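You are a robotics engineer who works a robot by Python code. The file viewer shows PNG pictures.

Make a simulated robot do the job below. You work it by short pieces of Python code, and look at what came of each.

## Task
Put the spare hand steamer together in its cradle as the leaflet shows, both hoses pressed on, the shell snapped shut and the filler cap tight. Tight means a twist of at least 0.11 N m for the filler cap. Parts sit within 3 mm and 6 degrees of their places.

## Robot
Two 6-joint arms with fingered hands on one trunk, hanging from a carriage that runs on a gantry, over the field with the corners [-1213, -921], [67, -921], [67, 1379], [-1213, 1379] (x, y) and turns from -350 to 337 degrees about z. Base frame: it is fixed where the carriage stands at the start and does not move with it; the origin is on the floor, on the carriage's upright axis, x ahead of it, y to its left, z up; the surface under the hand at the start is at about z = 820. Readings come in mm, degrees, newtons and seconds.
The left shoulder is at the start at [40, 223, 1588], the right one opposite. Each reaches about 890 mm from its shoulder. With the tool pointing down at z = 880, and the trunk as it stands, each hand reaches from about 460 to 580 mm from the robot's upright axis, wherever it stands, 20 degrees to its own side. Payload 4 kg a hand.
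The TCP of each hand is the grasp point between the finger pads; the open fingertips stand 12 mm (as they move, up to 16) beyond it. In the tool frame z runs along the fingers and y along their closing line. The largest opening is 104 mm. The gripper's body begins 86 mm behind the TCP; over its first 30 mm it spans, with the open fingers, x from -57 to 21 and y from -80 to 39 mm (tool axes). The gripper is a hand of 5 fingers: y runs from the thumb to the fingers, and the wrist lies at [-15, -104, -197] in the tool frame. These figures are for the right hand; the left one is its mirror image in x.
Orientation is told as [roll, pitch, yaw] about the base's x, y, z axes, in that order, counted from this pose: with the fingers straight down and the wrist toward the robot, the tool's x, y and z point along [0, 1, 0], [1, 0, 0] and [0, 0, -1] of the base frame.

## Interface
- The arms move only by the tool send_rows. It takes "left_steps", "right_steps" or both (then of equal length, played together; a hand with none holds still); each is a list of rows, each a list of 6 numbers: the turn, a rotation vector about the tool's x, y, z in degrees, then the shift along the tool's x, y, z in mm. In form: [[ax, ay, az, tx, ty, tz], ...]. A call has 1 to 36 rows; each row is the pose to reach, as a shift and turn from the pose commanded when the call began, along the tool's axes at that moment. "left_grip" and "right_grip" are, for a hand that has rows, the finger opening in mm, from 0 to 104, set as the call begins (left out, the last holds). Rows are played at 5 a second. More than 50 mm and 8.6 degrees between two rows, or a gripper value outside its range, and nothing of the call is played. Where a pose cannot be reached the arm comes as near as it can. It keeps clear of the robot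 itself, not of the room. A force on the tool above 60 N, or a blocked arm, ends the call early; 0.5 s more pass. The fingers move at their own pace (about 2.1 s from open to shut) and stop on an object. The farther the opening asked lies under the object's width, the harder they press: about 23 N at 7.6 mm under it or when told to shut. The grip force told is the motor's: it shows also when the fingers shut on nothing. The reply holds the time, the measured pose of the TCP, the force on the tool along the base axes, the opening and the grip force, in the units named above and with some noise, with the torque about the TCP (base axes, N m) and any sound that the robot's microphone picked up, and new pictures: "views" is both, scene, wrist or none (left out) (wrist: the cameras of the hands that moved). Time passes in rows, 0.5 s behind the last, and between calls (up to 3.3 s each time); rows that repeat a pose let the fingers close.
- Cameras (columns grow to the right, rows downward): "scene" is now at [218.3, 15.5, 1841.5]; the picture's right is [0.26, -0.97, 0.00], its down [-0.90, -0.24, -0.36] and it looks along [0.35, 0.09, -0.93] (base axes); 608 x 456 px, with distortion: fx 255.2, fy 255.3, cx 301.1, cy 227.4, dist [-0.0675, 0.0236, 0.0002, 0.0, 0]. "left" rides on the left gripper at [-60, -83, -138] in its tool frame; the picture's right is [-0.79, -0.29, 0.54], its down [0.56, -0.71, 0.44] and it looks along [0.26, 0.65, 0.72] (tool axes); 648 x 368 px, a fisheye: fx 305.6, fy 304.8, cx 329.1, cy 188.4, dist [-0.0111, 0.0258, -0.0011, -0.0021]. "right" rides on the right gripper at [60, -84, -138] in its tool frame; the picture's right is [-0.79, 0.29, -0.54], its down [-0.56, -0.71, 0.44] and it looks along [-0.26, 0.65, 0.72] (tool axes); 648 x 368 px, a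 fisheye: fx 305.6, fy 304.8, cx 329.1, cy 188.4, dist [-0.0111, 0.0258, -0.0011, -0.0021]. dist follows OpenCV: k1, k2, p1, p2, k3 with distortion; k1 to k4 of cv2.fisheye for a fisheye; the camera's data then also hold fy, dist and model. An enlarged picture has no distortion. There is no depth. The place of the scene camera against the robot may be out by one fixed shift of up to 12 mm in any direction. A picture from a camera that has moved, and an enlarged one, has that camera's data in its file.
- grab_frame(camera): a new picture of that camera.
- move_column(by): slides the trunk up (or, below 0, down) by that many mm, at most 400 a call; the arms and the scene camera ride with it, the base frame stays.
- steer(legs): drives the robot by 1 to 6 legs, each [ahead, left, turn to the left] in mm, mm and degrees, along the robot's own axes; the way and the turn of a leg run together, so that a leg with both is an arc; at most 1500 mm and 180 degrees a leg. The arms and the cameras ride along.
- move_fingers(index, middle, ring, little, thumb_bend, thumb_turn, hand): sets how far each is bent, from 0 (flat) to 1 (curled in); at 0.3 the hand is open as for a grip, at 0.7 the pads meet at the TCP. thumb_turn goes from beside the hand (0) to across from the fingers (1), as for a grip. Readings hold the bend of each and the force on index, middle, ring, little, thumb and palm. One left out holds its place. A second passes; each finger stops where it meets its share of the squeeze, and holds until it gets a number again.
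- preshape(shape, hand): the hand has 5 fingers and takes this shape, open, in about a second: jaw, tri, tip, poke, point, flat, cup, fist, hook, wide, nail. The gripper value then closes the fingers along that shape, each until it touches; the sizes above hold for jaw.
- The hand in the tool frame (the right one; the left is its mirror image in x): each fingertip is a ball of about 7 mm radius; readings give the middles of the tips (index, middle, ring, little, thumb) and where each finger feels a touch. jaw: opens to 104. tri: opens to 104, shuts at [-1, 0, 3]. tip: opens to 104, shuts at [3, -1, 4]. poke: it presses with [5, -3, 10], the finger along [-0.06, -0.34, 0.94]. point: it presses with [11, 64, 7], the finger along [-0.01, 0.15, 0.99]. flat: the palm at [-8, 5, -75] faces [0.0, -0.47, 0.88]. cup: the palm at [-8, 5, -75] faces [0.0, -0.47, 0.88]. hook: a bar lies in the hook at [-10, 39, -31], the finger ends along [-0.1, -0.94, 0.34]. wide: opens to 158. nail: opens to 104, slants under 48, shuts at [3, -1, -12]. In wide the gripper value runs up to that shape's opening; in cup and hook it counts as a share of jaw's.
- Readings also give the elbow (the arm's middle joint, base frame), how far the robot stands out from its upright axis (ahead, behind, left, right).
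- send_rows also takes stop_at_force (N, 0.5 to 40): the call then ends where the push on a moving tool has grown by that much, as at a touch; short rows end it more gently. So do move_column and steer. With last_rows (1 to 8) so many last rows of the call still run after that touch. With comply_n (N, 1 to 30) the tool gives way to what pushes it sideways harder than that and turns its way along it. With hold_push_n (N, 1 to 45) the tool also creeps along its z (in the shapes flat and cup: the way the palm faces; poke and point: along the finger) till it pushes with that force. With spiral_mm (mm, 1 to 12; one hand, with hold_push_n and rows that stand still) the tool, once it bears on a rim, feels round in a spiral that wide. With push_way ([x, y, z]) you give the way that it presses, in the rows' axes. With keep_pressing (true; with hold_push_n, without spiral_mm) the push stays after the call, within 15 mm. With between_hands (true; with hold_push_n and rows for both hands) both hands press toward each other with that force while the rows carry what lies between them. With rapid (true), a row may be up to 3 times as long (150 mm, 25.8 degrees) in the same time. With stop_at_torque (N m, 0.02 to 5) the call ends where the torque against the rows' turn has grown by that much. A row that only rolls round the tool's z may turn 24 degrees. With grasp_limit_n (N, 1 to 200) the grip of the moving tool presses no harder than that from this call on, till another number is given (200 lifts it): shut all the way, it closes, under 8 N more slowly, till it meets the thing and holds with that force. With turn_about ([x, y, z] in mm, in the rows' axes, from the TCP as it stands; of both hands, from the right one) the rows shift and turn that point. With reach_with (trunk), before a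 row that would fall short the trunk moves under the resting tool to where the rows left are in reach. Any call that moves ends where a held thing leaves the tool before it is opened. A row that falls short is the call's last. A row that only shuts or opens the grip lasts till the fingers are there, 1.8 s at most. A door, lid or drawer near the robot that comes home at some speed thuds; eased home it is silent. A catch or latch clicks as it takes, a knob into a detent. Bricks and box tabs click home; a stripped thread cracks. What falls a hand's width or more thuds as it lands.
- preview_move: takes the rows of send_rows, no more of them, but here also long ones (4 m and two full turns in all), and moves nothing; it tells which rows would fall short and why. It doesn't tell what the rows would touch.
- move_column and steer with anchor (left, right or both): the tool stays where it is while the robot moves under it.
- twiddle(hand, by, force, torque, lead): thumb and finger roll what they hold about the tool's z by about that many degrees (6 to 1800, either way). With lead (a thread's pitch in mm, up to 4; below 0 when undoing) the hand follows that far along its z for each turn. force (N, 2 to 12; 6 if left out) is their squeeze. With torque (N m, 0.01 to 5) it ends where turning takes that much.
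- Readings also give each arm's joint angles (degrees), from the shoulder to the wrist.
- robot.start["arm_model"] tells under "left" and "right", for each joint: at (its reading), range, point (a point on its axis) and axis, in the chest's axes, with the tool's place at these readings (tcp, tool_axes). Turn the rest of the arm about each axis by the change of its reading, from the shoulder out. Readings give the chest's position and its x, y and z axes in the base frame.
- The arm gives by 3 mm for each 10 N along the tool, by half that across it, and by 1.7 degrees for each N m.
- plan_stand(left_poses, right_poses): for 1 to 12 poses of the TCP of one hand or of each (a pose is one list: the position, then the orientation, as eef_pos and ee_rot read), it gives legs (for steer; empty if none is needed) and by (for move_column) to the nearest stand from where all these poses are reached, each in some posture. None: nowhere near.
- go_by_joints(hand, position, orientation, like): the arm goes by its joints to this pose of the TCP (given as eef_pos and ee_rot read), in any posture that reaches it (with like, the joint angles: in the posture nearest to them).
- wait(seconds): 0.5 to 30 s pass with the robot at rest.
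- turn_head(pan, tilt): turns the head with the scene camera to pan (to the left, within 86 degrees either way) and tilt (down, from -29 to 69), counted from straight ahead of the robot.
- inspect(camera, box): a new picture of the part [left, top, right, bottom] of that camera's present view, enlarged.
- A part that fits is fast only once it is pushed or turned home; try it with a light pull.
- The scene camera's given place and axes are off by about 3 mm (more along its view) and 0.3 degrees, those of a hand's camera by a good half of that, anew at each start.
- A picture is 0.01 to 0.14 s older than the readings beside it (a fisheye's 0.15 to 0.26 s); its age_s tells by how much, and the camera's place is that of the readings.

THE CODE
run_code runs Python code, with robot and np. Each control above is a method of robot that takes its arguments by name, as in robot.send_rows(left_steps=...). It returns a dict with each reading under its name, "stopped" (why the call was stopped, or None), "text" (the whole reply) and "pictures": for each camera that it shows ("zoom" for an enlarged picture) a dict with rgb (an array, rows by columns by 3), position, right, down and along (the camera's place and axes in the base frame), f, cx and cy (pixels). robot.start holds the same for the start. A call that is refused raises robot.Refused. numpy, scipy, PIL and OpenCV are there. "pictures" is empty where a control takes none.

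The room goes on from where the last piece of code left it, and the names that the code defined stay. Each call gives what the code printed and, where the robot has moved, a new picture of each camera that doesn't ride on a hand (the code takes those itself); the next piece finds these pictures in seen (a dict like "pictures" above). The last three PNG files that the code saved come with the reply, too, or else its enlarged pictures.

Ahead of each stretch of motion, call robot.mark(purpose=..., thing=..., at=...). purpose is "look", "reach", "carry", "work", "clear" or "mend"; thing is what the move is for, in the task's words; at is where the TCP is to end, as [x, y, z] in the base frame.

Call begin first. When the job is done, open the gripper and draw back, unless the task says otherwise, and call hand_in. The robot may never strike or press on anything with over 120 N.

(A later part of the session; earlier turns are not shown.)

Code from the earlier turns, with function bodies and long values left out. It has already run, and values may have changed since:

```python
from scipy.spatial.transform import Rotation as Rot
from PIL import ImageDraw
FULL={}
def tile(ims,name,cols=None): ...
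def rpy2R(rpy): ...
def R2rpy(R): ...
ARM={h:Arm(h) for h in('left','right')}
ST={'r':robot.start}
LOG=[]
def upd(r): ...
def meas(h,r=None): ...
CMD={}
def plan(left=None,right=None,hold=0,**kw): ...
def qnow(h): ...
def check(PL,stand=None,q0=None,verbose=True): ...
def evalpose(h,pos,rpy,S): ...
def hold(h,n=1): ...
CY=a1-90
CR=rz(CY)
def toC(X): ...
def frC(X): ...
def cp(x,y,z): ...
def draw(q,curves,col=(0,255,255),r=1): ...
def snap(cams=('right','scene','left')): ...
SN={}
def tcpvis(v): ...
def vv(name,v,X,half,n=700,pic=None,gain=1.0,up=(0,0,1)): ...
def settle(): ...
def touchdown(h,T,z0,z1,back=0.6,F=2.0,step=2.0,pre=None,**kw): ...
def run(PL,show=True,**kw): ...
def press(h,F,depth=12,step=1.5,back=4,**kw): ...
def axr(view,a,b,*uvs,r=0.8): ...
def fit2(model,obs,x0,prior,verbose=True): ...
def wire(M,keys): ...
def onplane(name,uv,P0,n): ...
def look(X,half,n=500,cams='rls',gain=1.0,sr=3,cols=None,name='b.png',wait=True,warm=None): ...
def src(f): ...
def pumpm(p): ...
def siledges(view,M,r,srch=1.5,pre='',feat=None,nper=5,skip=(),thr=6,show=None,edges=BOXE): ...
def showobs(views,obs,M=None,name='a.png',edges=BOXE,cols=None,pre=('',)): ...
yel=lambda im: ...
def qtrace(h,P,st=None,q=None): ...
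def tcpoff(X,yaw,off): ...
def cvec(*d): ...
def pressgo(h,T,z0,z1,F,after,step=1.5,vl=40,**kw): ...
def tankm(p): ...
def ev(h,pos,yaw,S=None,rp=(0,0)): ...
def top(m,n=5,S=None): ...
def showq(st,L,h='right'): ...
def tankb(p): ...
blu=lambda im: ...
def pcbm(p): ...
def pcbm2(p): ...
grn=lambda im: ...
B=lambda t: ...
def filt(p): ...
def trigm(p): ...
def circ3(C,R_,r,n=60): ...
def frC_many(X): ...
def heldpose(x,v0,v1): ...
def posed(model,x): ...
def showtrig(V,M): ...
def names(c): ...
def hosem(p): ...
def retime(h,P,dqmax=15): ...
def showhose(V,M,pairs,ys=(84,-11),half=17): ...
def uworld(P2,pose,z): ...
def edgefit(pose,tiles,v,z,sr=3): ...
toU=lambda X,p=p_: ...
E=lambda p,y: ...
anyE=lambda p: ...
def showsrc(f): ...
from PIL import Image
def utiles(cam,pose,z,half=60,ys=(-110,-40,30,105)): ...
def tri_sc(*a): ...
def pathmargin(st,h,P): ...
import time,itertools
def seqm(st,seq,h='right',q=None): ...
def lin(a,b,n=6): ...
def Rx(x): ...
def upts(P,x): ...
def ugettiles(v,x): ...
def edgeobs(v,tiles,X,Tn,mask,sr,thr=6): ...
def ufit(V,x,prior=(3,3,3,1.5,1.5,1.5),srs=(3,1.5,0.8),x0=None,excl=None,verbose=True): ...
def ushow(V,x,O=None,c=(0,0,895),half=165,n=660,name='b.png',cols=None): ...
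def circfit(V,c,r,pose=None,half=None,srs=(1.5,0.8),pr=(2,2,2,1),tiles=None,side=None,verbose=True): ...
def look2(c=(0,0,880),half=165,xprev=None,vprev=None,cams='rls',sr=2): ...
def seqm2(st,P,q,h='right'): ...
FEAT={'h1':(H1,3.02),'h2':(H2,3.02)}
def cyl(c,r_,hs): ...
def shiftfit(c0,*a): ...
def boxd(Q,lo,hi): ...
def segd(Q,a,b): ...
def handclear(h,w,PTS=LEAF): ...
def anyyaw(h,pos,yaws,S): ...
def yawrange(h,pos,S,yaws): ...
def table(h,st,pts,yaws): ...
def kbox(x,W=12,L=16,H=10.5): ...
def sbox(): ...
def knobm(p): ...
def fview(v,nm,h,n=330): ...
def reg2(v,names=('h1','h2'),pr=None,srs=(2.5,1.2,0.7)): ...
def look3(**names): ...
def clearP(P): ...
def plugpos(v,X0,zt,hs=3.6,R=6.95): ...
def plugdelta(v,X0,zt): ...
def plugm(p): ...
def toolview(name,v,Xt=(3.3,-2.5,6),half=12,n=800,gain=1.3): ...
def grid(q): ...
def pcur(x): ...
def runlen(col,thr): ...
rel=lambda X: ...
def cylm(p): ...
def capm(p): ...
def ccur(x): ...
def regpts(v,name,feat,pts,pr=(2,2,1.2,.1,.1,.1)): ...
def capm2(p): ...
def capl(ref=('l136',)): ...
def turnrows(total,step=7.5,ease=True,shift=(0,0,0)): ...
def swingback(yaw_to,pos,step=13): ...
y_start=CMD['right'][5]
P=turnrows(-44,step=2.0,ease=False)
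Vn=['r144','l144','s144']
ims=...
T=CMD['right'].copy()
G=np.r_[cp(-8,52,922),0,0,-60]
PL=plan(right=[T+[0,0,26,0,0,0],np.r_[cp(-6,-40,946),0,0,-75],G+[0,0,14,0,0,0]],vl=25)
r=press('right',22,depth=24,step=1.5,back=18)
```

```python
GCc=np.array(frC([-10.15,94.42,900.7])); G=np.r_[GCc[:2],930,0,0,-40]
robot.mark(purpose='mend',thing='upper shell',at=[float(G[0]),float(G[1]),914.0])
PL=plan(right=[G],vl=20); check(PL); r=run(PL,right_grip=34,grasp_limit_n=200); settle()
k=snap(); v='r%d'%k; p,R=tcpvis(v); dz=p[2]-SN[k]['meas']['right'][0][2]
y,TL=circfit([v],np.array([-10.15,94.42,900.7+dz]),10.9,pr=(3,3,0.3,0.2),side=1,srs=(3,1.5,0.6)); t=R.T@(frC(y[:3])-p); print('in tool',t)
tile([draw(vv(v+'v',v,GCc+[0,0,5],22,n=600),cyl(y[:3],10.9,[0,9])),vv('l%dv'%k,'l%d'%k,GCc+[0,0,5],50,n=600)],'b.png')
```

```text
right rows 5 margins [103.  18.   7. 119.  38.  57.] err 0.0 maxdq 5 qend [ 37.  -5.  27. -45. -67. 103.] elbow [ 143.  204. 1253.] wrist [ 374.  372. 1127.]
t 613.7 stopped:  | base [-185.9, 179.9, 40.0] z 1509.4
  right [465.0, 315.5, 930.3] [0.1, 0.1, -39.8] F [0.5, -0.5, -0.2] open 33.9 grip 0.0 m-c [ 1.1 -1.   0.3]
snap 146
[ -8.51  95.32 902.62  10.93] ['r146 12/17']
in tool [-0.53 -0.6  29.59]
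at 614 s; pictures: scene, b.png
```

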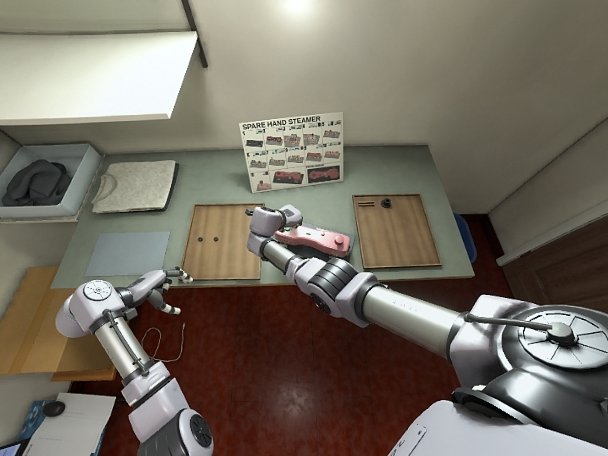

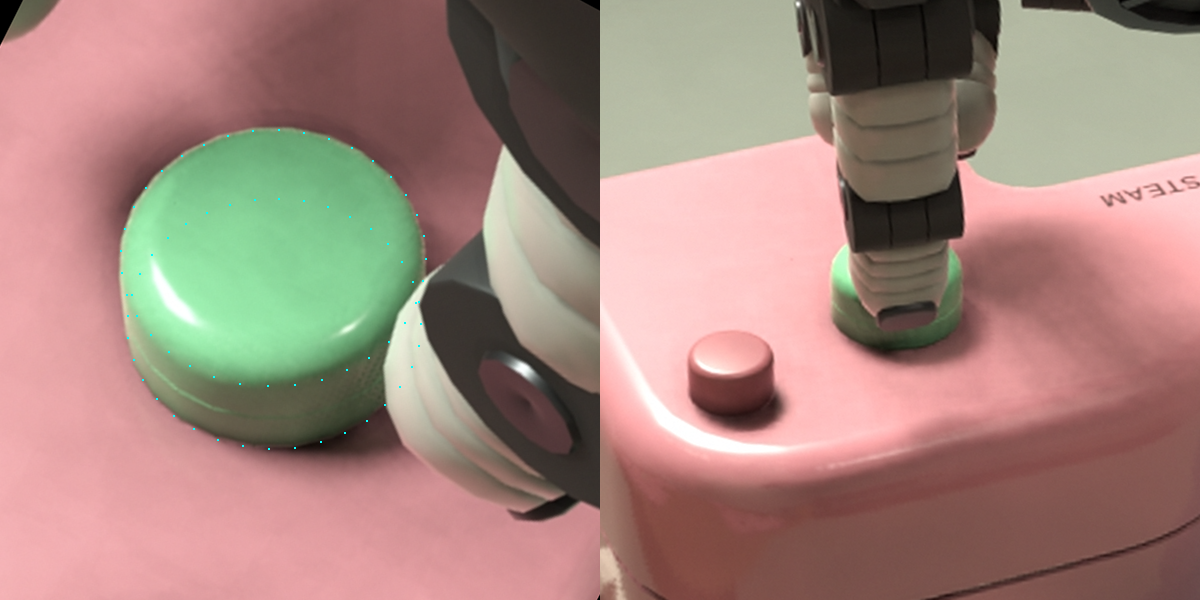

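```python
G=CMD['right'].copy()
r=touchdown('right',G,919,907,back=0.8,F=1.5,step=1.5)
r=run(hold('right',1),right_grip=6,grasp_limit_n=12)
k0=snap(); v0='l%d'%k0; a=vv(v0+'v',v0,frC([-25,125,865]),45,n=800)
T=CMD['right'].copy(); Tg=T.copy()
r=run({'right':lin(T,T+[0,0,4.5,0,0,0],4)},stop_at_force=4.5); print([l for l in r['text'].split('\n') if 'heard' in l or 'stopped' in l])
r=upd(robot.wait(seconds=0.5)); print(r['right_mean force'],r['right_eef_pos'])
k1=snap(); v1='l%d'%k1; b=vv(v1+'v',v1,frC([-25,125,865]),45,n=800)
ims=[Image.fromarray(q['rgb']) for q in(a,b)]
for im in ims:
    d=ImageDraw.Draw(im,'RGBA')
    for g in range(0,800,50): d.line([(0,g),(800,g)],fill=(255,255,0,60))
tile(ims,'b.png')
```

```text
t 616.7 stopped:  | base [-185.8, 179.9, 40.0] z 1509.3
  right [465.4, 315.4, 915.2] [0.1, 0.1, -39.8] F [-0.4, 0.4, -0.3] open 35.1 grip 0.2 m-c [0. 0. 0.]
  + a touch in row 8; it went on from row 11 
t 618.2 stopped:  | base [-185.8, 179.9, 40.0] z 1509.3
  right [465.3, 315.2, 914.8] [0.1, 0.0, -39.8] F [2.0, 0.2, 0.0] open 15.3 grip 9.0 m-c [-0.1 -0.2 -0.4]
  + right_mean force [0.4, 0.04, 0.45]
  + right_touch [[3.7, 10.9, 4.5], [-6.9, 8.2, 3.0], None, None, [0.1, -10.8, 2.1]]
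snap 147
t 619.4 stopped:  | base [-185.9, 179.9, 40.0] z 1509.4
  right [464.0, 315.3, 919.4] [0.1, 0.1, -39.8] F [-0.4, 0.3, -1.2] open 14.4 grip 8.0 m-c [-1.4 -0.1 -0.3]
  + right_touch [[3.2, 9.8, 4.1], [-7.4, 8.0, 4.3], None, None, [-0.4, -11.4, 3.2]]
  + heard pop
['heard: pop']
[0.34, -0.16, 0.22] [464.2, 315.6, 919.4]
snap 148
at 620 s; pictures: scene, b.png
```

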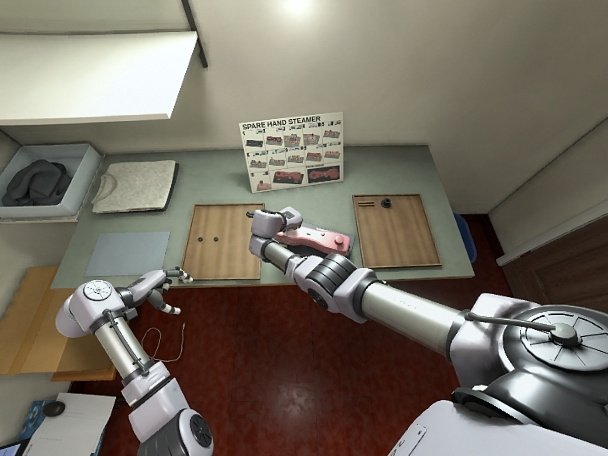

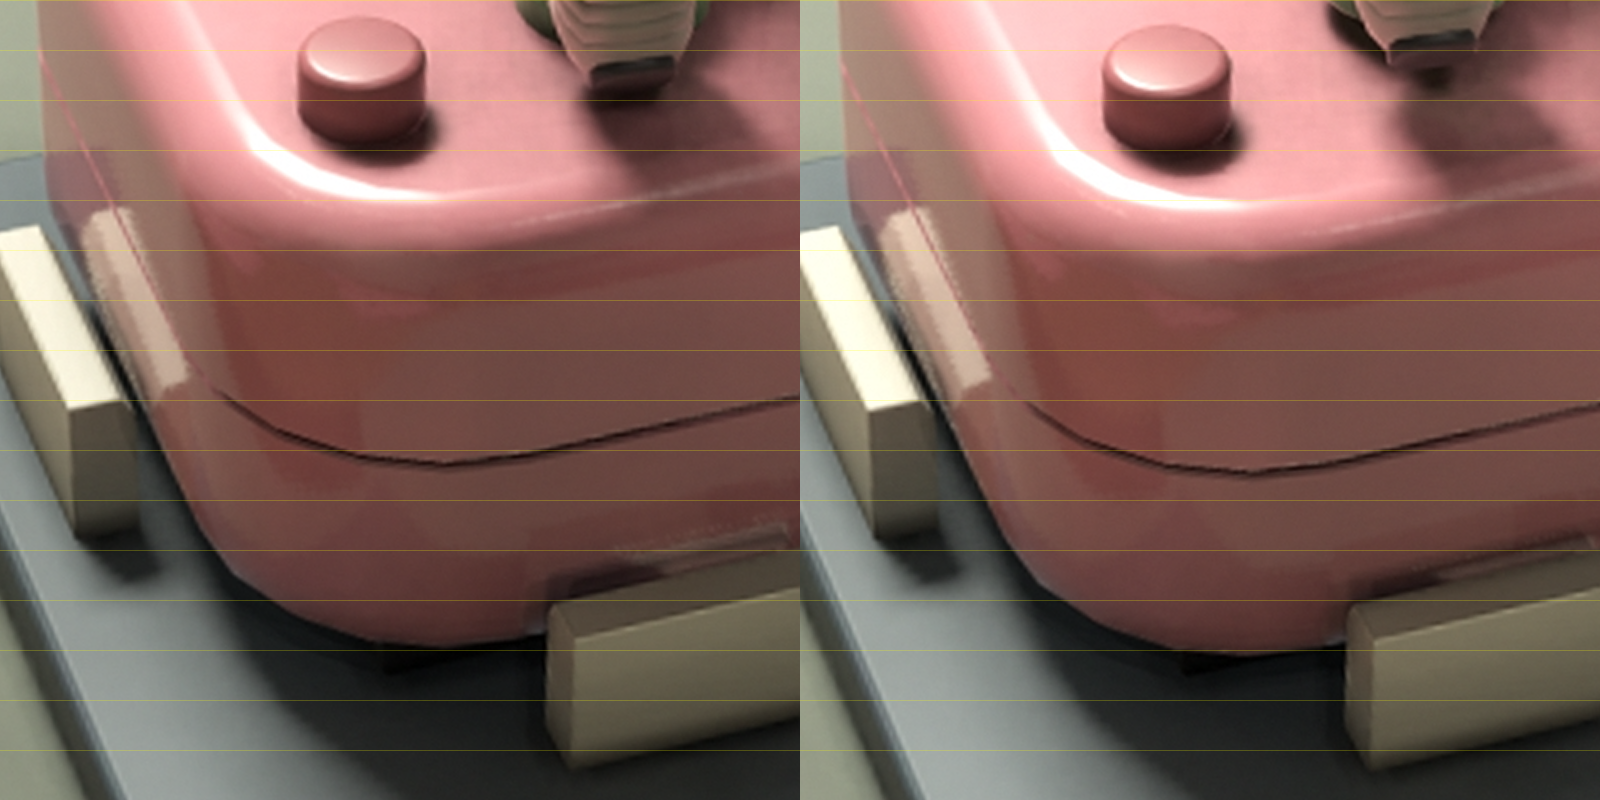

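```python
robot.mark(purpose='mend',thing='green cap',at=[float(x) for x in Tg[:3]])
T=CMD['right'].copy()
r=run({'right':lin(T,T-[0,0,10,0,0,0],8)},stop_at_force=7); print([l for l in r['text'].split('\n') if 'heard' in l or 'stopped' in l])
settle(); k=snap(); v='l%d'%k; tile([vv(v+'v',v,GCc+[0,0,5],25,n=600),vv('r%dv'%k,'r%d'%k,GCc+[0,0,5],25,n=600)],'b.png')
```

```text
t 622.0 stopped: stopped in row 8 (right hand): the force on the tool changed by as much as was asked; the commanded pose now l | base [-185.8, 180.0, 40.0] z 1509.3
  right [465.9, 315.7, 914.2] [0.1, 0.0, -39.8] F [0.4, -0.5, 2.0] open 13.5 grip 12.8 m-c [0. 0. 0.]
  + right_touch [[4.3, 10.0, 4.2], [-6.9, 8.6, 4.2], None, None, [-1.6, -10.3, 3.0]]
["stopped in row 8 (right hand): the force on the tool changed by as much as was asked; the commanded pose now lies on the row's line, as far along as the tool got"]
snap 149
at 622 s; pictures: scene, b.png
```

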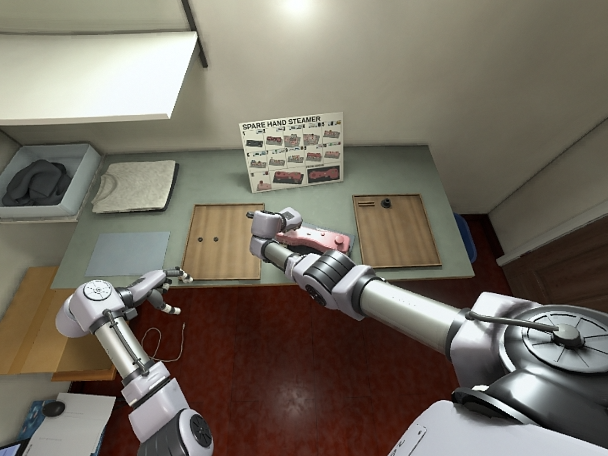

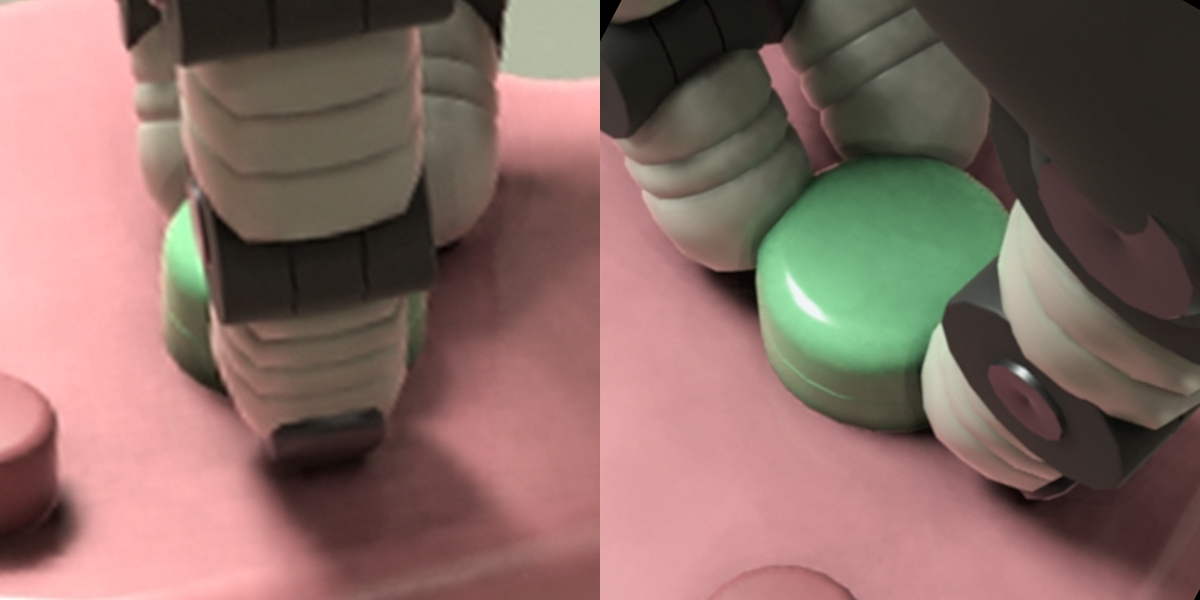

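```python
T=CMD['right'].copy()
r=run({'right':np.array([T+[0,0,0.8,0,0,0]])},right_grip=28,show=False)
r=run({'right':lin(T,T+[0,0,14,0,0,0],2)},show=False)
r=run(hold('right',1),right_grip=0,grasp_limit_n=12,show=False)
r=press('right',14,depth=15,step=1.5,back=12); print([l for l in r['text'].split('\n') if 'heard' in l or 'touch in' in l or 'stopped' in l])
settle(); k=snap(); v='l%d'%k; tile([vv(v+'v',v,GCc+[0,0,5],25,n=600)],'b.png')
```

```text
t 628.8 stopped:  | base [-185.8, 179.9, 40.0] z 1509.3
  right [464.8, 315.5, 938.1] [0.1, 0.1, -39.8] F [0.4, -0.2, 0.7] open 0.0 grip 11.9 m-c [0. 0. 0.]
  + a touch in row 7; it went on from row 11 
  + heard snap
['a touch in row 7; it went on from row 11', 'heard: snap']
snap 150
at 629 s; pictures: scene, b.png
```

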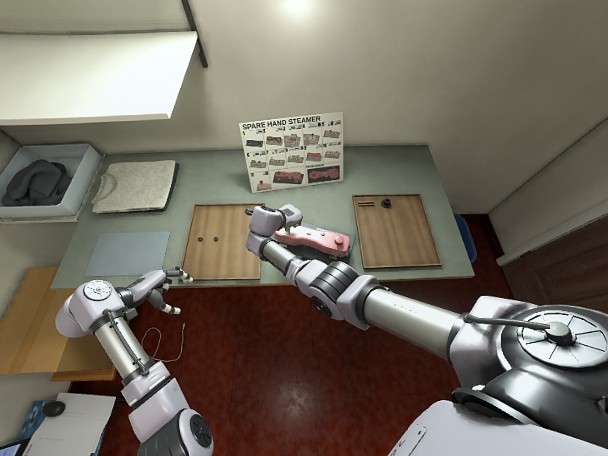

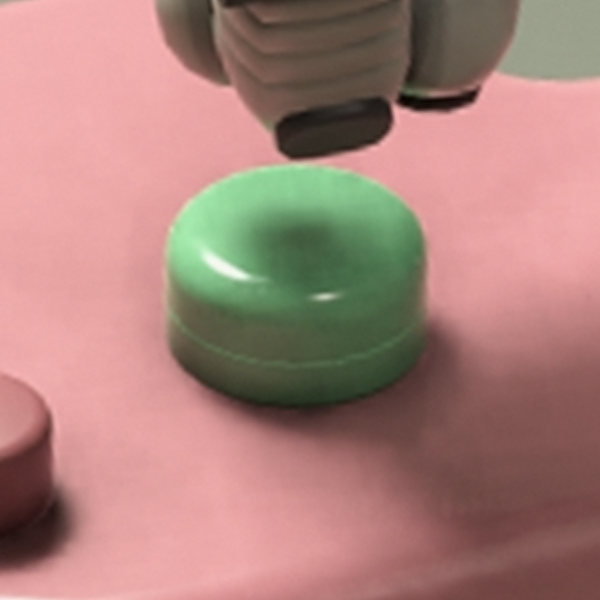

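```python
t0=time.time()
S20=np.array([(x,y,hd,z) for x in(-150,-100,-50,0,30,55) for y in range(-400,201,50) for hd in range(0,81,10) for z in(1411,1450,1490,1510)],float); S=S20
WA=np.array(cp(-5.7,-2,888.5)); FTB=np.array(cp(-4.8,-105,930))
mL=ev('left',WA,CY,S); YR=list(range(40,181,10)); MR=np.array([evalpose('right',FTB,(0,0,y),S)[0] for y in YR])
m=np.minimum(mL,MR.max(0))
for j in np.argsort(-m)[:14]: print(S[j],round(m[j]),round(mL[j]),dict(zip(YR,MR[:,j].round().astype(int).tolist())))
print(time.time()-t0)
```

```text
[-100. -150.   30. 1411.] 7 7 {40: -99, 50: -99, 60: -99, 70: -99, 80: -14, 90: -10, 100: -5, 110: -1, 120: 3, 130: 7, 140: 5, 150: -99, 160: -99, 170: -99, 180: -99}
[-150. -100.   20. 1411.] 5 11 {40: -99, 50: -99, 60: -99, 70: -99, 80: -9, 90: -4, 100: 1, 110: 5, 120: -99, 130: -99, 140: -99, 150: -99, 160: -99, 170: -99, 180: -99}
[-150.  -50.   20. 1450.] 3 3 {40: -99, 50: -99, 60: -14, 70: -9, 80: -4, 90: 0, 100: 5, 110: 9, 120: -99, 130: -99, 140: -99, 150: -99, 160: -99, 170: -99, 180: -99}
[   0. -200.   40. 1450.] 3 3 {40: -99, 50: -99, 60: -99, 70: -99, 80: -99, 90: -99, 100: -18, 110: -15, 120: -11, 130: -7, 140: -3, 150: 0, 160: 3, 170: 2, 180: -99}
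[   0. -250.   40. 1411.] 2 13 {40: -99, 50: -99, 60: -99, 70: -99, 80: -99, 90: -99, 100: -99, 110: -99, 120: -11, 130: -7, 140: -3, 150: 2, 160: -99, 170: -99, 180: -99}
[-100. -100.   20. 1490.] 2 8 {40: -99, 50: -99, 60: -99, 70: -99, 80: -99, 90: -10, 100: -5, 110: 2, 120: -99, 130: -99, 140: -99, 150: -99, 160: -99, 170: -99, 180: -99}
[  30. -250.   50. 1411.] 2 2 {40: -99, 50: -99, 60: -99, 70: -99, 80: -99, 90: -99, 100: -17, 110: -13, 120: -9, 130: -5, 140: -2, 150: 1, 160: 4, 170: 6, 180: 8}
[-100. -100.   20. 1411.] 2 5 {40: -99, 50: -99, 60: -99, 70: -99, 80: -99, 90: -99, 100: -99, 110: -8, 120: -4, 130: 2, 140: -99, 150: -99, 160: -99, 170: -99, 180: -99}
[ -50. -150.   30. 1411.] 2 2 {40: -99, 50: -99, 60: -99, 70: -99, 80: -99, 90: -99, 100: -99, 110: -14, 120: -10, 130: -6, 140: -3, 150: 1, 160: 3, 170: -99, 180: -99}
[ -50. -150.   30. 1490.] 2 6 {40: -99, 50: -99, 60: -99, 70: -99, 80: -99, 90: -16, 100: -12, 110: -7, 120: -3, 130: 2, 140: -99, 150: -99, 160: -99, 170: -99, 180: -99}
[ -50. -200.   30. 1411.] 2 13 {40: -99, 50: -99, 60: -99, 70: -99, 80: -99, 90: -99, 100: -99, 110: -99, 120: -99, 130: -3, 140: 2, 150: -99, 160: -99, 170: -99, 180: -99}
[-150.    0.   10. 1450.] 1 2 {40: -99, 50: -99, 60: -99, 70: -14, 80: -9, 90: -4, 100: 1, 110: -99, 120: -99, 130: -99, 140: -99, 150: -99, 160: -99, 170: -99, 180: -99}
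[-150.    0.   10. 1490.] 1 4 {40: -99, 50: -99, 60: -15, 70: -10, 80: -5, 90: 1, 100: -99, 110: -99, 120: -99, 130: -99, 140: -99, 150: -99, 160: -99, 170: -99, 180: -99}
[-100. -100.   20. 1450.] 1 7 {40: -99, 50: -99, 60: -99, 70: -99, 80: -99, 90: -99, 100: -10, 110: -5, 120: 1, 130: -99, 140: -99, 150: -99, 160: -99, 170: -99, 180: -99}
7.340332269668579
at 629 s; pictures: none, as the robot has not moved
```

```python
import types
names=[k for k,v in globals().items() if isinstance(v,types.FunctionType)]
import dis
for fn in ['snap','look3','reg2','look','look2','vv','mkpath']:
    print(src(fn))
print(FEAT)
k=snap(); print(k)
tile([Image.fromarray(FULL[c]['rgb']) for c in ('scene','left','right')],'a.png',2)
```

```text
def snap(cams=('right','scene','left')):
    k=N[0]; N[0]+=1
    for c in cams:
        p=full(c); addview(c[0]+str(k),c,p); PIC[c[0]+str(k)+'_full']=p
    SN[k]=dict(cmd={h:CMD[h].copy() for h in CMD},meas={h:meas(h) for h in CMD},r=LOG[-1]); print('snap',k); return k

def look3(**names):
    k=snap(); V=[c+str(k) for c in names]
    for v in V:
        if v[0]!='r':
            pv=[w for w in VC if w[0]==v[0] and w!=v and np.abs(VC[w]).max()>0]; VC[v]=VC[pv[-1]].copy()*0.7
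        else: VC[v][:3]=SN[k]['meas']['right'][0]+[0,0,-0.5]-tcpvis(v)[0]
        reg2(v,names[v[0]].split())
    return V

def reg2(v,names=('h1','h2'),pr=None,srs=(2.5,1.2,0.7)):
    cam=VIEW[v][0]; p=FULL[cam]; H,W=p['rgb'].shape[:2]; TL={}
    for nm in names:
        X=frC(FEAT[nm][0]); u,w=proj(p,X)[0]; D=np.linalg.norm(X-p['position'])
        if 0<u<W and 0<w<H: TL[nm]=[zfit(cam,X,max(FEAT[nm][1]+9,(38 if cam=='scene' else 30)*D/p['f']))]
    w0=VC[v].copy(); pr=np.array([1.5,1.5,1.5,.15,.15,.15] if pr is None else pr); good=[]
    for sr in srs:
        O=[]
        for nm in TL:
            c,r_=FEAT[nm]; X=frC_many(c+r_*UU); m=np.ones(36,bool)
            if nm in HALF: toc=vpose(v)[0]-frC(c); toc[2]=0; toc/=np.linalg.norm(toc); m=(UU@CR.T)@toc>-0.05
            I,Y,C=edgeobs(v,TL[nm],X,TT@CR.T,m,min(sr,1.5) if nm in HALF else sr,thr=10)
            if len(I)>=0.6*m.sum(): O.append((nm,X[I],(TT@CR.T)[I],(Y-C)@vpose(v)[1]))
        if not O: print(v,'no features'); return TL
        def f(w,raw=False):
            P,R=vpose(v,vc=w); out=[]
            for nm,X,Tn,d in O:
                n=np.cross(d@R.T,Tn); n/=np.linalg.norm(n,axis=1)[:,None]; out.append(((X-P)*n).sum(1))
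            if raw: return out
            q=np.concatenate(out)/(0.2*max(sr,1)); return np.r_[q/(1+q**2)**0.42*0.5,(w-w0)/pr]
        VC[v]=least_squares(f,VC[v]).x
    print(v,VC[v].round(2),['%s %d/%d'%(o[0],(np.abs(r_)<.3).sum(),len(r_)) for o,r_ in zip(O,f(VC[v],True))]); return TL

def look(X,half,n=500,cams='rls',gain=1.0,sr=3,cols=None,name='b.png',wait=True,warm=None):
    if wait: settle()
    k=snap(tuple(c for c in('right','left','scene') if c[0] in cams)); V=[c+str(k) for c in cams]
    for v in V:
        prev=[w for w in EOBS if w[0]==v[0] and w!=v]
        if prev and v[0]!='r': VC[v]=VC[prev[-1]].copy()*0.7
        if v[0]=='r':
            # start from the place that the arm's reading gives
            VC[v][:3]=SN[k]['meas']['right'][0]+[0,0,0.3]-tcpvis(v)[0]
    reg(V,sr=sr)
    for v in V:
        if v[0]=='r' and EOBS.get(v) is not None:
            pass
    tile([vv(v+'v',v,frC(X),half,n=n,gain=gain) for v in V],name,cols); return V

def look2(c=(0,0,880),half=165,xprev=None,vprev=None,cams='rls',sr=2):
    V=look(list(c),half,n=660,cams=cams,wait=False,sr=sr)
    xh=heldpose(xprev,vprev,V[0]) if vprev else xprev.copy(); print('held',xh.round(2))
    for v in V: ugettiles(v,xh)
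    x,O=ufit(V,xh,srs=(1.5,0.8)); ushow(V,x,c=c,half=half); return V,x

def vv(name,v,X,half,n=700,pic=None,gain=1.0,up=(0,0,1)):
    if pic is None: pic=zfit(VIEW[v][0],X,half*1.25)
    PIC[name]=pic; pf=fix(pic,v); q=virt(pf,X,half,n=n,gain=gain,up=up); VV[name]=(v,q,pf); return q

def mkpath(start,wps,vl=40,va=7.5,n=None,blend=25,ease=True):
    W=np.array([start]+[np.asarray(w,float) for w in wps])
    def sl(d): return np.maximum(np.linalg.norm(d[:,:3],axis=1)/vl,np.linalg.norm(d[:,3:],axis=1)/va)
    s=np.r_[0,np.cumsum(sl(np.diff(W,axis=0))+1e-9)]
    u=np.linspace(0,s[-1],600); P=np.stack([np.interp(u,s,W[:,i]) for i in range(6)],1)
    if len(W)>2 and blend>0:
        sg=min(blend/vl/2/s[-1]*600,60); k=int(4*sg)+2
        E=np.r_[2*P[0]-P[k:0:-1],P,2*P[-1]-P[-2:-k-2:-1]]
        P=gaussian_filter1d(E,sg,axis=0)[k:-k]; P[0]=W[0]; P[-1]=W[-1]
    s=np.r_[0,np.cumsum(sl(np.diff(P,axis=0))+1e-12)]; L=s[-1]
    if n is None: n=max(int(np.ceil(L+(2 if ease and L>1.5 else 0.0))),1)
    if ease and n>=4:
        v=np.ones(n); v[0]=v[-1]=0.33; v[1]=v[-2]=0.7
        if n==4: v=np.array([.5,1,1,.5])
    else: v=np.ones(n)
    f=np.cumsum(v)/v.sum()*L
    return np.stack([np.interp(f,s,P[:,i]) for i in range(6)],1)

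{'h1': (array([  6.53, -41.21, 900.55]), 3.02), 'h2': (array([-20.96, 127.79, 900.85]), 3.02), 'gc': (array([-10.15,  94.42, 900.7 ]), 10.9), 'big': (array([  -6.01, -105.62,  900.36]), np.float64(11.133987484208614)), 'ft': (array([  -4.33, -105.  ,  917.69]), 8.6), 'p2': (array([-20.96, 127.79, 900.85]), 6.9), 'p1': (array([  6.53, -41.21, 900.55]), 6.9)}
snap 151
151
at 629 s; pictures: a.png
```

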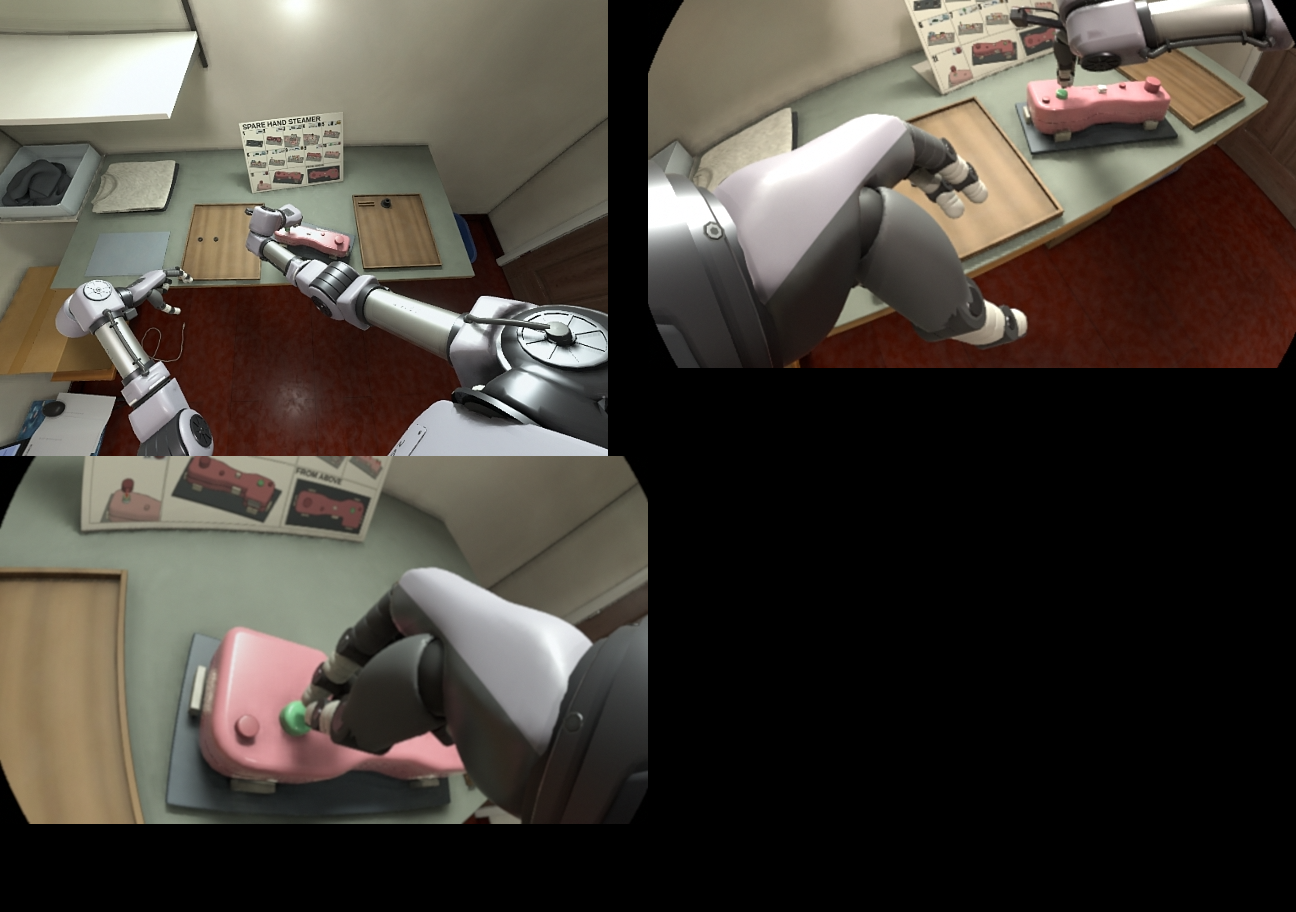

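```python
for r in LOG:
    t=r.get('text','')
    for l in t.split('\n'):
        if 'heard' in l or 'sound' in l:
            print(r.get('time_s'), l[:150], '|', toC(r['right_eef_pos']).round(0), toC(r['left_eef_pos']).round(0))
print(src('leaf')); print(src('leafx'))
```

```text
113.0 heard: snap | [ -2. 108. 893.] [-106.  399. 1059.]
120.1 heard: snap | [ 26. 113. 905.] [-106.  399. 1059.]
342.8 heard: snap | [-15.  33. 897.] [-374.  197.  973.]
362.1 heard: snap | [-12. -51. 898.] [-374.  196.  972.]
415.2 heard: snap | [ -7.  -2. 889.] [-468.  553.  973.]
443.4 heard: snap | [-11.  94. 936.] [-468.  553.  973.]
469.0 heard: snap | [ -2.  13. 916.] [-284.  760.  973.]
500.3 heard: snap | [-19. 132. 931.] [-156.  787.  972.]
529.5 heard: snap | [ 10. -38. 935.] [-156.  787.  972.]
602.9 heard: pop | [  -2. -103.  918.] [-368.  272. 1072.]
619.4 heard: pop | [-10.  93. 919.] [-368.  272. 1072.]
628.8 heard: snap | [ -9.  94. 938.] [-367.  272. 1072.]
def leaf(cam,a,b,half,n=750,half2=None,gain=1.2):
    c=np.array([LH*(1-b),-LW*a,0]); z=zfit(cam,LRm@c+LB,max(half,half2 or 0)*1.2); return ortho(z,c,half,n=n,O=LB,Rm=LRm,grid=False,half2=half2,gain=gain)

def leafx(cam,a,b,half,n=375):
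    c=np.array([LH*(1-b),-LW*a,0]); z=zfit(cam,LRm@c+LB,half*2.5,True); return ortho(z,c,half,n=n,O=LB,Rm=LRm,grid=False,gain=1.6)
at 629 s; pictures: none, as the robot has not moved
```

```python
import itertools, time
def tiltrpy(yaw,axis,ang):
    R=Rot.from_rotvec(np.radians(ang)*np.asarray(axis,float)).as_matrix()@rpy2R((0,0,yaw)); r=R2rpy(R); r[2]+=360*np.round((yaw-r[2])/360); return r
SG=np.array(list(itertools.product(range(-250,61,35),range(-330,281,40),range(-10,71,10),(1340,1400,1460,1520))),float); print(SG.shape)
cx=cvec(1,0,0); cy_=cvec(0,1,0)
t0=time.time(); ML={}
for tl in (0,10):
    rp=tiltrpy(CY,cx,-tl); print(tl, rp.round(1), (rpy2R(rp)[:,2]@CR).round(2))
    ML[tl]=np.minimum(evalpose('left',frC([-5.7,-2,888.5]),rp,SG)[0],evalpose('left',frC([-5.7,-2,945]),rp,SG)[0])
print(time.time()-t0,[(k,(v>8).sum()) for k,v in ML.items()])
keep=(ML[0]>5)|(ML[10]>5); SK=SG[keep]; MLk={k:v[keep] for k,v in ML.items()}; print(len(SK))
MR={}
for yaw in (40,60,80,100,120,140):
    for tl in (0,15):
        R0=rpy2R((0,0,yaw)); rp=tiltrpy(yaw,cx,tl)
        MR[yaw,tl]=np.minimum(evalpose('right',frC([-4.5,-105,928]),rp,SK)[0],evalpose('right',frC([-4.5,-105,965]),rp,SK)[0])
print(time.time()-t0)
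for tl in (0,10):
    for k,v in MR.items():
        print(tl,k,top(np.minimum(MLk[tl],v),3,SK))
```

```text
(5184, 4)
0 [  0.    0.  -18.8] [ 0.  0. -1.]
10 [-10.    0.  -18.8] [ 0.   -0.17 -0.98]
2.3953874111175537 [(0, np.int64(888)), (10, np.int64(898))]
1095
5.73128080368042
0 (40, 0) [((-250, 30, 10, 1340), 8), ((-215, -50, 20, 1340), 5), ((-215, 30, 10, 1400), 5)]
0 (40, 15) [((-180, -90, 20, 1340), 9), ((-180, -130, 20, 1340), 6), ((-180, -10, 10, 1340), 6)]
0 (60, 0) [((-250, -250, -10, 1340), -99), ((-250, -210, -10, 1340), -99), ((-250, -210, -10, 1400), -99)]
0 (60, 15) [((-250, -250, -10, 1340), -99), ((-250, -210, -10, 1340), -99), ((-250, -210, -10, 1400), -99)]
0 (80, 0) [((-250, -250, -10, 1340), -99), ((-250, -210, -10, 1340), -99), ((-250, -210, -10, 1400), -99)]
0 (80, 15) [((-250, -10, 10, 1340), 8), ((-250, 30, 10, 1340), 8), ((-250, 110, 0, 1340), 7)]
0 (100, 0) [((-250, -250, -10, 1340), -99), ((-250, -210, -10, 1340), -99), ((-250, -210, -10, 1400), -99)]
0 (100, 15) [((-250, -250, -10, 1340), -99), ((-250, -210, -10, 1340), -99), ((-250, -210, -10, 1400), -99)]
0 (120, 0) [((-250, 30, 10, 1340), 8), ((-215, -50, 20, 1340), 5), ((-215, 30, 10, 1400), 5)]
0 (120, 15) [((-40, -210, 40, 1400), 3), ((-40, -250, 40, 1340), 1), ((-75, -130, 30, 1400), -1)]
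0 (140, 0) [((-250, -250, -10, 1340), -99), ((-250, -210, -10, 1340), -99), ((-250, -210, -10, 1400), -99)]
0 (140, 15) [((-110, -170, 30, 1400), 7), ((-145, -90, 20, 1340), 6), ((-145, -90, 20, 1400), 6)]
10 (40, 0) [((-250, 150, 0, 1340), 8), ((-215, 70, 10, 1400), 6), ((-250, 70, 10, 1340), 6)]
10 (40, 15) [((-180, -50, 20, 1340), 10), ((-180, -90, 20, 1340), 9), ((-215, 30, 10, 1340), 9)]
10 (60, 0) [((-250, -250, -10, 1340), -99), ((-250, -210, -10, 1340), -99), ((-250, -210, -10, 1400), -99)]
10 (60, 15) [((-250, -250, -10, 1340), -99), ((-250, -210, -10, 1340), -99), ((-250, -210, -10, 1400), -99)]
10 (80, 0) [((-250, -250, -10, 1340), -99), ((-250, -210, -10, 1340), -99), ((-250, -210, -10, 1400), -99)]
10 (80, 15) [((-250, 110, 0, 1340), 10), ((-250, 150, 0, 1340), 8), ((-215, 110, 0, 1400), 8)]
10 (100, 0) [((-250, -250, -10, 1340), -99), ((-250, -210, -10, 1340), -99), ((-250, -210, -10, 1400), -99)]
10 (100, 15) [((-250, -250, -10, 1340), -99), ((-250, -210, -10, 1340), -99), ((-250, -210, -10, 1400), -99)]
10 (120, 0) [((-250, 150, 0, 1340), 8), ((-215, 70, 10, 1400), 6), ((-250, 70, 10, 1340), 6)]
10 (120, 15) [((-75, -130, 30, 1400), -1), ((30, 30, 0, 1340), -99), ((30, 30, -10, 1520), -99)]
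10 (140, 0) [((-250, -250, -10, 1340), -99), ((-250, -210, -10, 1340), -99), ((-250, -210, -10, 1400), -99)]
10 (140, 15) [((-180, -50, 20, 1340), 10), ((-145, -50, 20, 1400), 8), ((-110, -130, 30, 1340), 7)]
at 629 s; pictures: none, as the robot has not moved
```

```python
for yaw in (40,60,80,100,120,140):
    rp=tiltrpy(yaw,cx,0); m,Q=evalpose('right',frC([-4.5,-105,928]),rp,SK); print(yaw,rp.round(1),(m>5).sum(),np.isnan(m).sum(),top(m,2,SK),Q[np.argmax(m)].round(0))
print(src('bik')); print(ARM['right'].rng, ARM['left'].rng)
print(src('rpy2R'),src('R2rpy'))
```

```text
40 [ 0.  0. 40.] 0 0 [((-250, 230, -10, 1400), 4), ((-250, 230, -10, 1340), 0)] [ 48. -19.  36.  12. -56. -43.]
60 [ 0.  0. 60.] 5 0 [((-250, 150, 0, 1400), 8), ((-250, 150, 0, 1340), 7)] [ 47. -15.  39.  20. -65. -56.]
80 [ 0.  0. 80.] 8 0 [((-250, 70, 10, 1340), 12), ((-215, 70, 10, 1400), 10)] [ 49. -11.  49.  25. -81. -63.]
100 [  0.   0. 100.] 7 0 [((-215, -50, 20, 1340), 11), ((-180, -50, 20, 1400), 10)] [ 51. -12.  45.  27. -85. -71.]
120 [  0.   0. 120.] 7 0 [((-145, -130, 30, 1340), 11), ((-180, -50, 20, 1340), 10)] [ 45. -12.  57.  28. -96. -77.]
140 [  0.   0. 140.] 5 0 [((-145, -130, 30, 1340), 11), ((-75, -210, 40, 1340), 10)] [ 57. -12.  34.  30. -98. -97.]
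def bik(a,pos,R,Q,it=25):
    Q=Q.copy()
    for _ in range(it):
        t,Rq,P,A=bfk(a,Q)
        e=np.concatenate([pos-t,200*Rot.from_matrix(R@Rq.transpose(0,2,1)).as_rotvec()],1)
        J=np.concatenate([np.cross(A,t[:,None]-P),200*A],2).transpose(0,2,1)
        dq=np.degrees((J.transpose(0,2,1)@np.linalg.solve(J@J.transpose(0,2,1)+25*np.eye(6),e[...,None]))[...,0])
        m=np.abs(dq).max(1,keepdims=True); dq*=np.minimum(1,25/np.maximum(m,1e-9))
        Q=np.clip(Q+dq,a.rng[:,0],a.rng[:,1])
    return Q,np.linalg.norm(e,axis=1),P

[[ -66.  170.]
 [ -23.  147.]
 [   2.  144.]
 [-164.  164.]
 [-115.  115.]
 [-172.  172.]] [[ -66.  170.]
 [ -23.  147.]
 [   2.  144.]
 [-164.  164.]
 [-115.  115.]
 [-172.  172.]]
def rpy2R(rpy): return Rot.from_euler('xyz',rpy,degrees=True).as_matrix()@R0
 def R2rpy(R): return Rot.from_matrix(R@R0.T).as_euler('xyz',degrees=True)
at 629 s; pictures: none, as the robot has not moved
```

```python
R0=np.array([[0,1,0],[1,0,0],[0,0,-1]],float)
print(R2rpy(meas('right')[1]), ST['r']['right_ee_rot']); check(hold('right',1)); check(hold('left',1)); print(qnow('right'),qnow('left'))
import builtins
def gl(code):
    s=set(i.argval for i in dis.get_instructions(code) if i.opname=='LOAD_GLOBAL')
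    for c in code.co_consts:
        if isinstance(c,types.CodeType): s|=gl(c)
    return s
used=set()
for k_,v_ in list(globals().items()):
    if isinstance(v_,types.FunctionType) and v_.__globals__ is globals(): used|=gl(v_.__code__)
PROT=sorted(u for u in used if u in globals() and not callable(globals()[u]) and not isinstance(globals()[u],types.ModuleType)); print(PROT)
```

```text
[  0.1   0.1 -39.8] [0.1, 0.1, -39.8]
right rows 1 margins [101.  17.  11. 119.  47.  72.] err 0.0 maxdq 1 qend [ 35.  -5.  31. -45. -68. 100.] elbow [ 139.  200. 1248.] wrist [ 375.  370. 1135.]
left rows 1 margins [ 99.  16.  51. 127.  21. 143.] err 0.0 maxdq 0 qend [ 33.  -5.  71.  37. -94. -29.] elbow [-117.  486. 1239.] wrist [ 105.  717. 1245.]
[ 35.8  -5.1  30.1 -44.8 -67.9 101. ] [ 32.9  -5.4  71.3  36.7 -94.2 -28.9]
['ANCH', 'ARM', 'AXT', 'BO', 'BOXE', 'CAL', 'CAMT', 'CAPD', 'CMD', 'CO', 'CR', 'CY', 'EOBS', 'EV', 'EXTRA', 'FEAT', 'FULL', 'GEO', 'HALF', 'HE', 'IDX', 'LB', 'LH', 'LM', 'LOG', 'LRm', 'LW', 'MK', 'N', 'NK', 'NRM', 'NRM3', 'OBS', 'OUT', 'OUT3', 'PIC', 'PIN', 'PRI', 'PT', 'R0', 'REF', 'RP', 'RT', 'RZ', 'S12', 'S7', 'SHL', 'SN', 'ST', 'STEM', 'TAN3', 'TILES', 'TPC', 'TPL', 'TT', 'UF', 'UT', 'UU', 'VC', 'VIEW', 'VS', 'VV', 'YS', 'YW', 'ah', 'ap', 'h0', 'hc', 'robot', 'x0', 'y0']
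at 629 s; pictures: none, as the robot has not moved
```

```python
CX=cvec(1,0,0); CYv=cvec(0,1,0)
SG=np.array(list(itertools.product(range(-250,61,30),range(-370,281,30),range(-10,71,10),(1340,1400,1460,1520))),float); print(SG.shape)
ML={}
for tl in (0,10):
    rp_=tiltrpy(CY,CX,-tl)
    ML[tl]=np.minimum(evalpose('left',frC([-5.7,-2,888.5]),rp_,SG)[0],evalpose('left',frC([-5.7,-2,945]),rp_,SG)[0])
keep=(ML[0]>5)|(ML[10]>5); SK=SG[keep]; MLk={k:v[keep] for k,v in ML.items()}; print(len(SK))
MR={}
for yw_ in (20,40,60,80,100,120,140,161):
    for tl in (0,15):
        rp_=tiltrpy(yw_,CX,tl)
        MR[yw_,tl]=np.minimum(evalpose('right',frC([-4.5,-105,928]),rp_,SK)[0],evalpose('right',frC([-4.5,-105,965]),rp_,SK)[0])
for tl in (0,10):
    for k,v in MR.items():
        print(tl,k,top(np.minimum(MLk[tl],v),3,SK))
```

```text
(8712, 4)
1907
0 (20, 0) [((-250, 260, -10, 1400), -4), ((-250, 170, 0, 1400), -8), ((-250, 80, 10, 1340), -10)]
0 (20, 15) [((-250, 260, -10, 1400), 0), ((-250, 230, -10, 1400), -4), ((-250, 170, 0, 1400), -4)]
0 (40, 0) [((-250, 230, -10, 1400), 1), ((-250, 170, 0, 1400), 0), ((-250, 260, -10, 1400), 0)]
0 (40, 15) [((-250, 230, -10, 1400), 3), ((-250, 230, -10, 1340), 2), ((-250, 200, -10, 1400), 2)]
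0 (60, 0) [((-250, 140, 0, 1400), 5), ((-250, 50, 10, 1340), 4), ((-250, 110, 0, 1400), 4)]
0 (60, 15) [((-250, 110, 0, 1400), 7), ((-250, 50, 10, 1340), 6), ((-250, 200, -10, 1340), 5)]
0 (80, 0) [((-250, 20, 10, 1340), 7), ((-250, 50, 10, 1340), 6), ((-220, 20, 10, 1400), 6)]
0 (80, 15) [((-250, 20, 10, 1340), 9), ((-250, -10, 10, 1340), 8), ((-250, 110, 0, 1340), 7)]
0 (100, 0) [((-190, -70, 20, 1340), 7), ((-220, 20, 10, 1340), 6), ((-190, -100, 20, 1340), 5)]
0 (100, 15) [((-220, -10, 10, 1340), 8), ((-190, -70, 20, 1340), 8), ((-220, 80, 0, 1340), 7)]
0 (120, 0) [((-130, -160, 30, 1340), 7), ((-130, -190, 30, 1340), 5), ((-160, -70, 20, 1340), 4)]
0 (120, 15) [((-190, -100, 20, 1340), 9), ((-160, -100, 20, 1400), 8), ((-190, -70, 20, 1340), 8)]
0 (140, 0) [((-70, -220, 40, 1340), 6), ((-100, -160, 30, 1340), 5), ((-130, -130, 30, 1340), 4)]
0 (140, 15) [((-130, -160, 30, 1340), 8), ((-130, -190, 30, 1340), 8), ((-160, -100, 20, 1340), 7)]
0 (161, 0) [((-70, -220, 40, 1340), 6), ((-70, -160, 30, 1340), 2), ((-10, -220, 40, 1400), 2)]
0 (161, 15) [((-130, -160, 30, 1340), 8), ((-100, -160, 30, 1400), 7), ((-70, -220, 40, 1340), 5)]
10 (20, 0) [((-250, 260, -10, 1400), -4), ((-250, 170, 0, 1400), -8), ((-250, 80, 10, 1340), -10)]
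10 (20, 15) [((-250, 260, -10, 1400), 1), ((-250, 230, -10, 1400), -4), ((-250, 170, 0, 1400), -4)]
10 (40, 0) [((-250, 260, -10, 1400), 5), ((-250, 230, -10, 1400), 1), ((-250, 170, 0, 1400), 0)]
10 (40, 15) [((-250, 230, -10, 1400), 6), ((-250, 260, -10, 1400), 5), ((-250, 170, 0, 1400), 5)]
10 (60, 0) [((-250, 170, 0, 1400), 7), ((-250, 140, 0, 1400), 6), ((-250, 170, 0, 1340), 6)]
10 (60, 15) [((-250, 140, 0, 1400), 11), ((-250, 140, 0, 1340), 9), ((-250, 230, -10, 1340), 8)]
10 (80, 0) [((-250, 140, 0, 1340), 8), ((-220, 50, 10, 1400), 7), ((-220, 50, 10, 1340), 7)]
10 (80, 15) [((-250, 110, 0, 1340), 10), ((-250, 140, 0, 1340), 10), ((-220, 110, 0, 1400), 10)]
10 (100, 0) [((-220, 50, 10, 1340), 9), ((-190, -40, 20, 1340), 9), ((-220, 20, 10, 1340), 7)]
10 (100, 15) [((-220, 20, 10, 1340), 11), ((-220, 110, 0, 1340), 9), ((-220, 50, 10, 1340), 9)]
10 (120, 0) [((-130, -130, 30, 1340), 9), ((-190, -40, 20, 1340), 9), ((-160, -40, 20, 1400), 8)]
10 (120, 15) [((-190, -70, 20, 1340), 11), ((-190, 20, 10, 1340), 9), ((-160, -70, 20, 1400), 9)]
10 (140, 0) [((-100, -130, 30, 1400), 8), ((-130, -130, 30, 1340), 7), ((-160, -40, 20, 1340), 7)]
10 (140, 15) [((-160, -70, 20, 1340), 9), ((-130, -130, 30, 1340), 9), ((-190, -40, 20, 1340), 9)]
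10 (161, 0) [((-70, -130, 30, 1400), 4), ((-70, -160, 30, 1340), 2), ((-10, -220, 40, 1400), 2)]
10 (161, 15) [((-100, -130, 30, 1400), 8), ((-100, -160, 30, 1340), 4), ((-100, -190, 30, 1340), 4)]
at 629 s; pictures: none, as the robot has not moved
```

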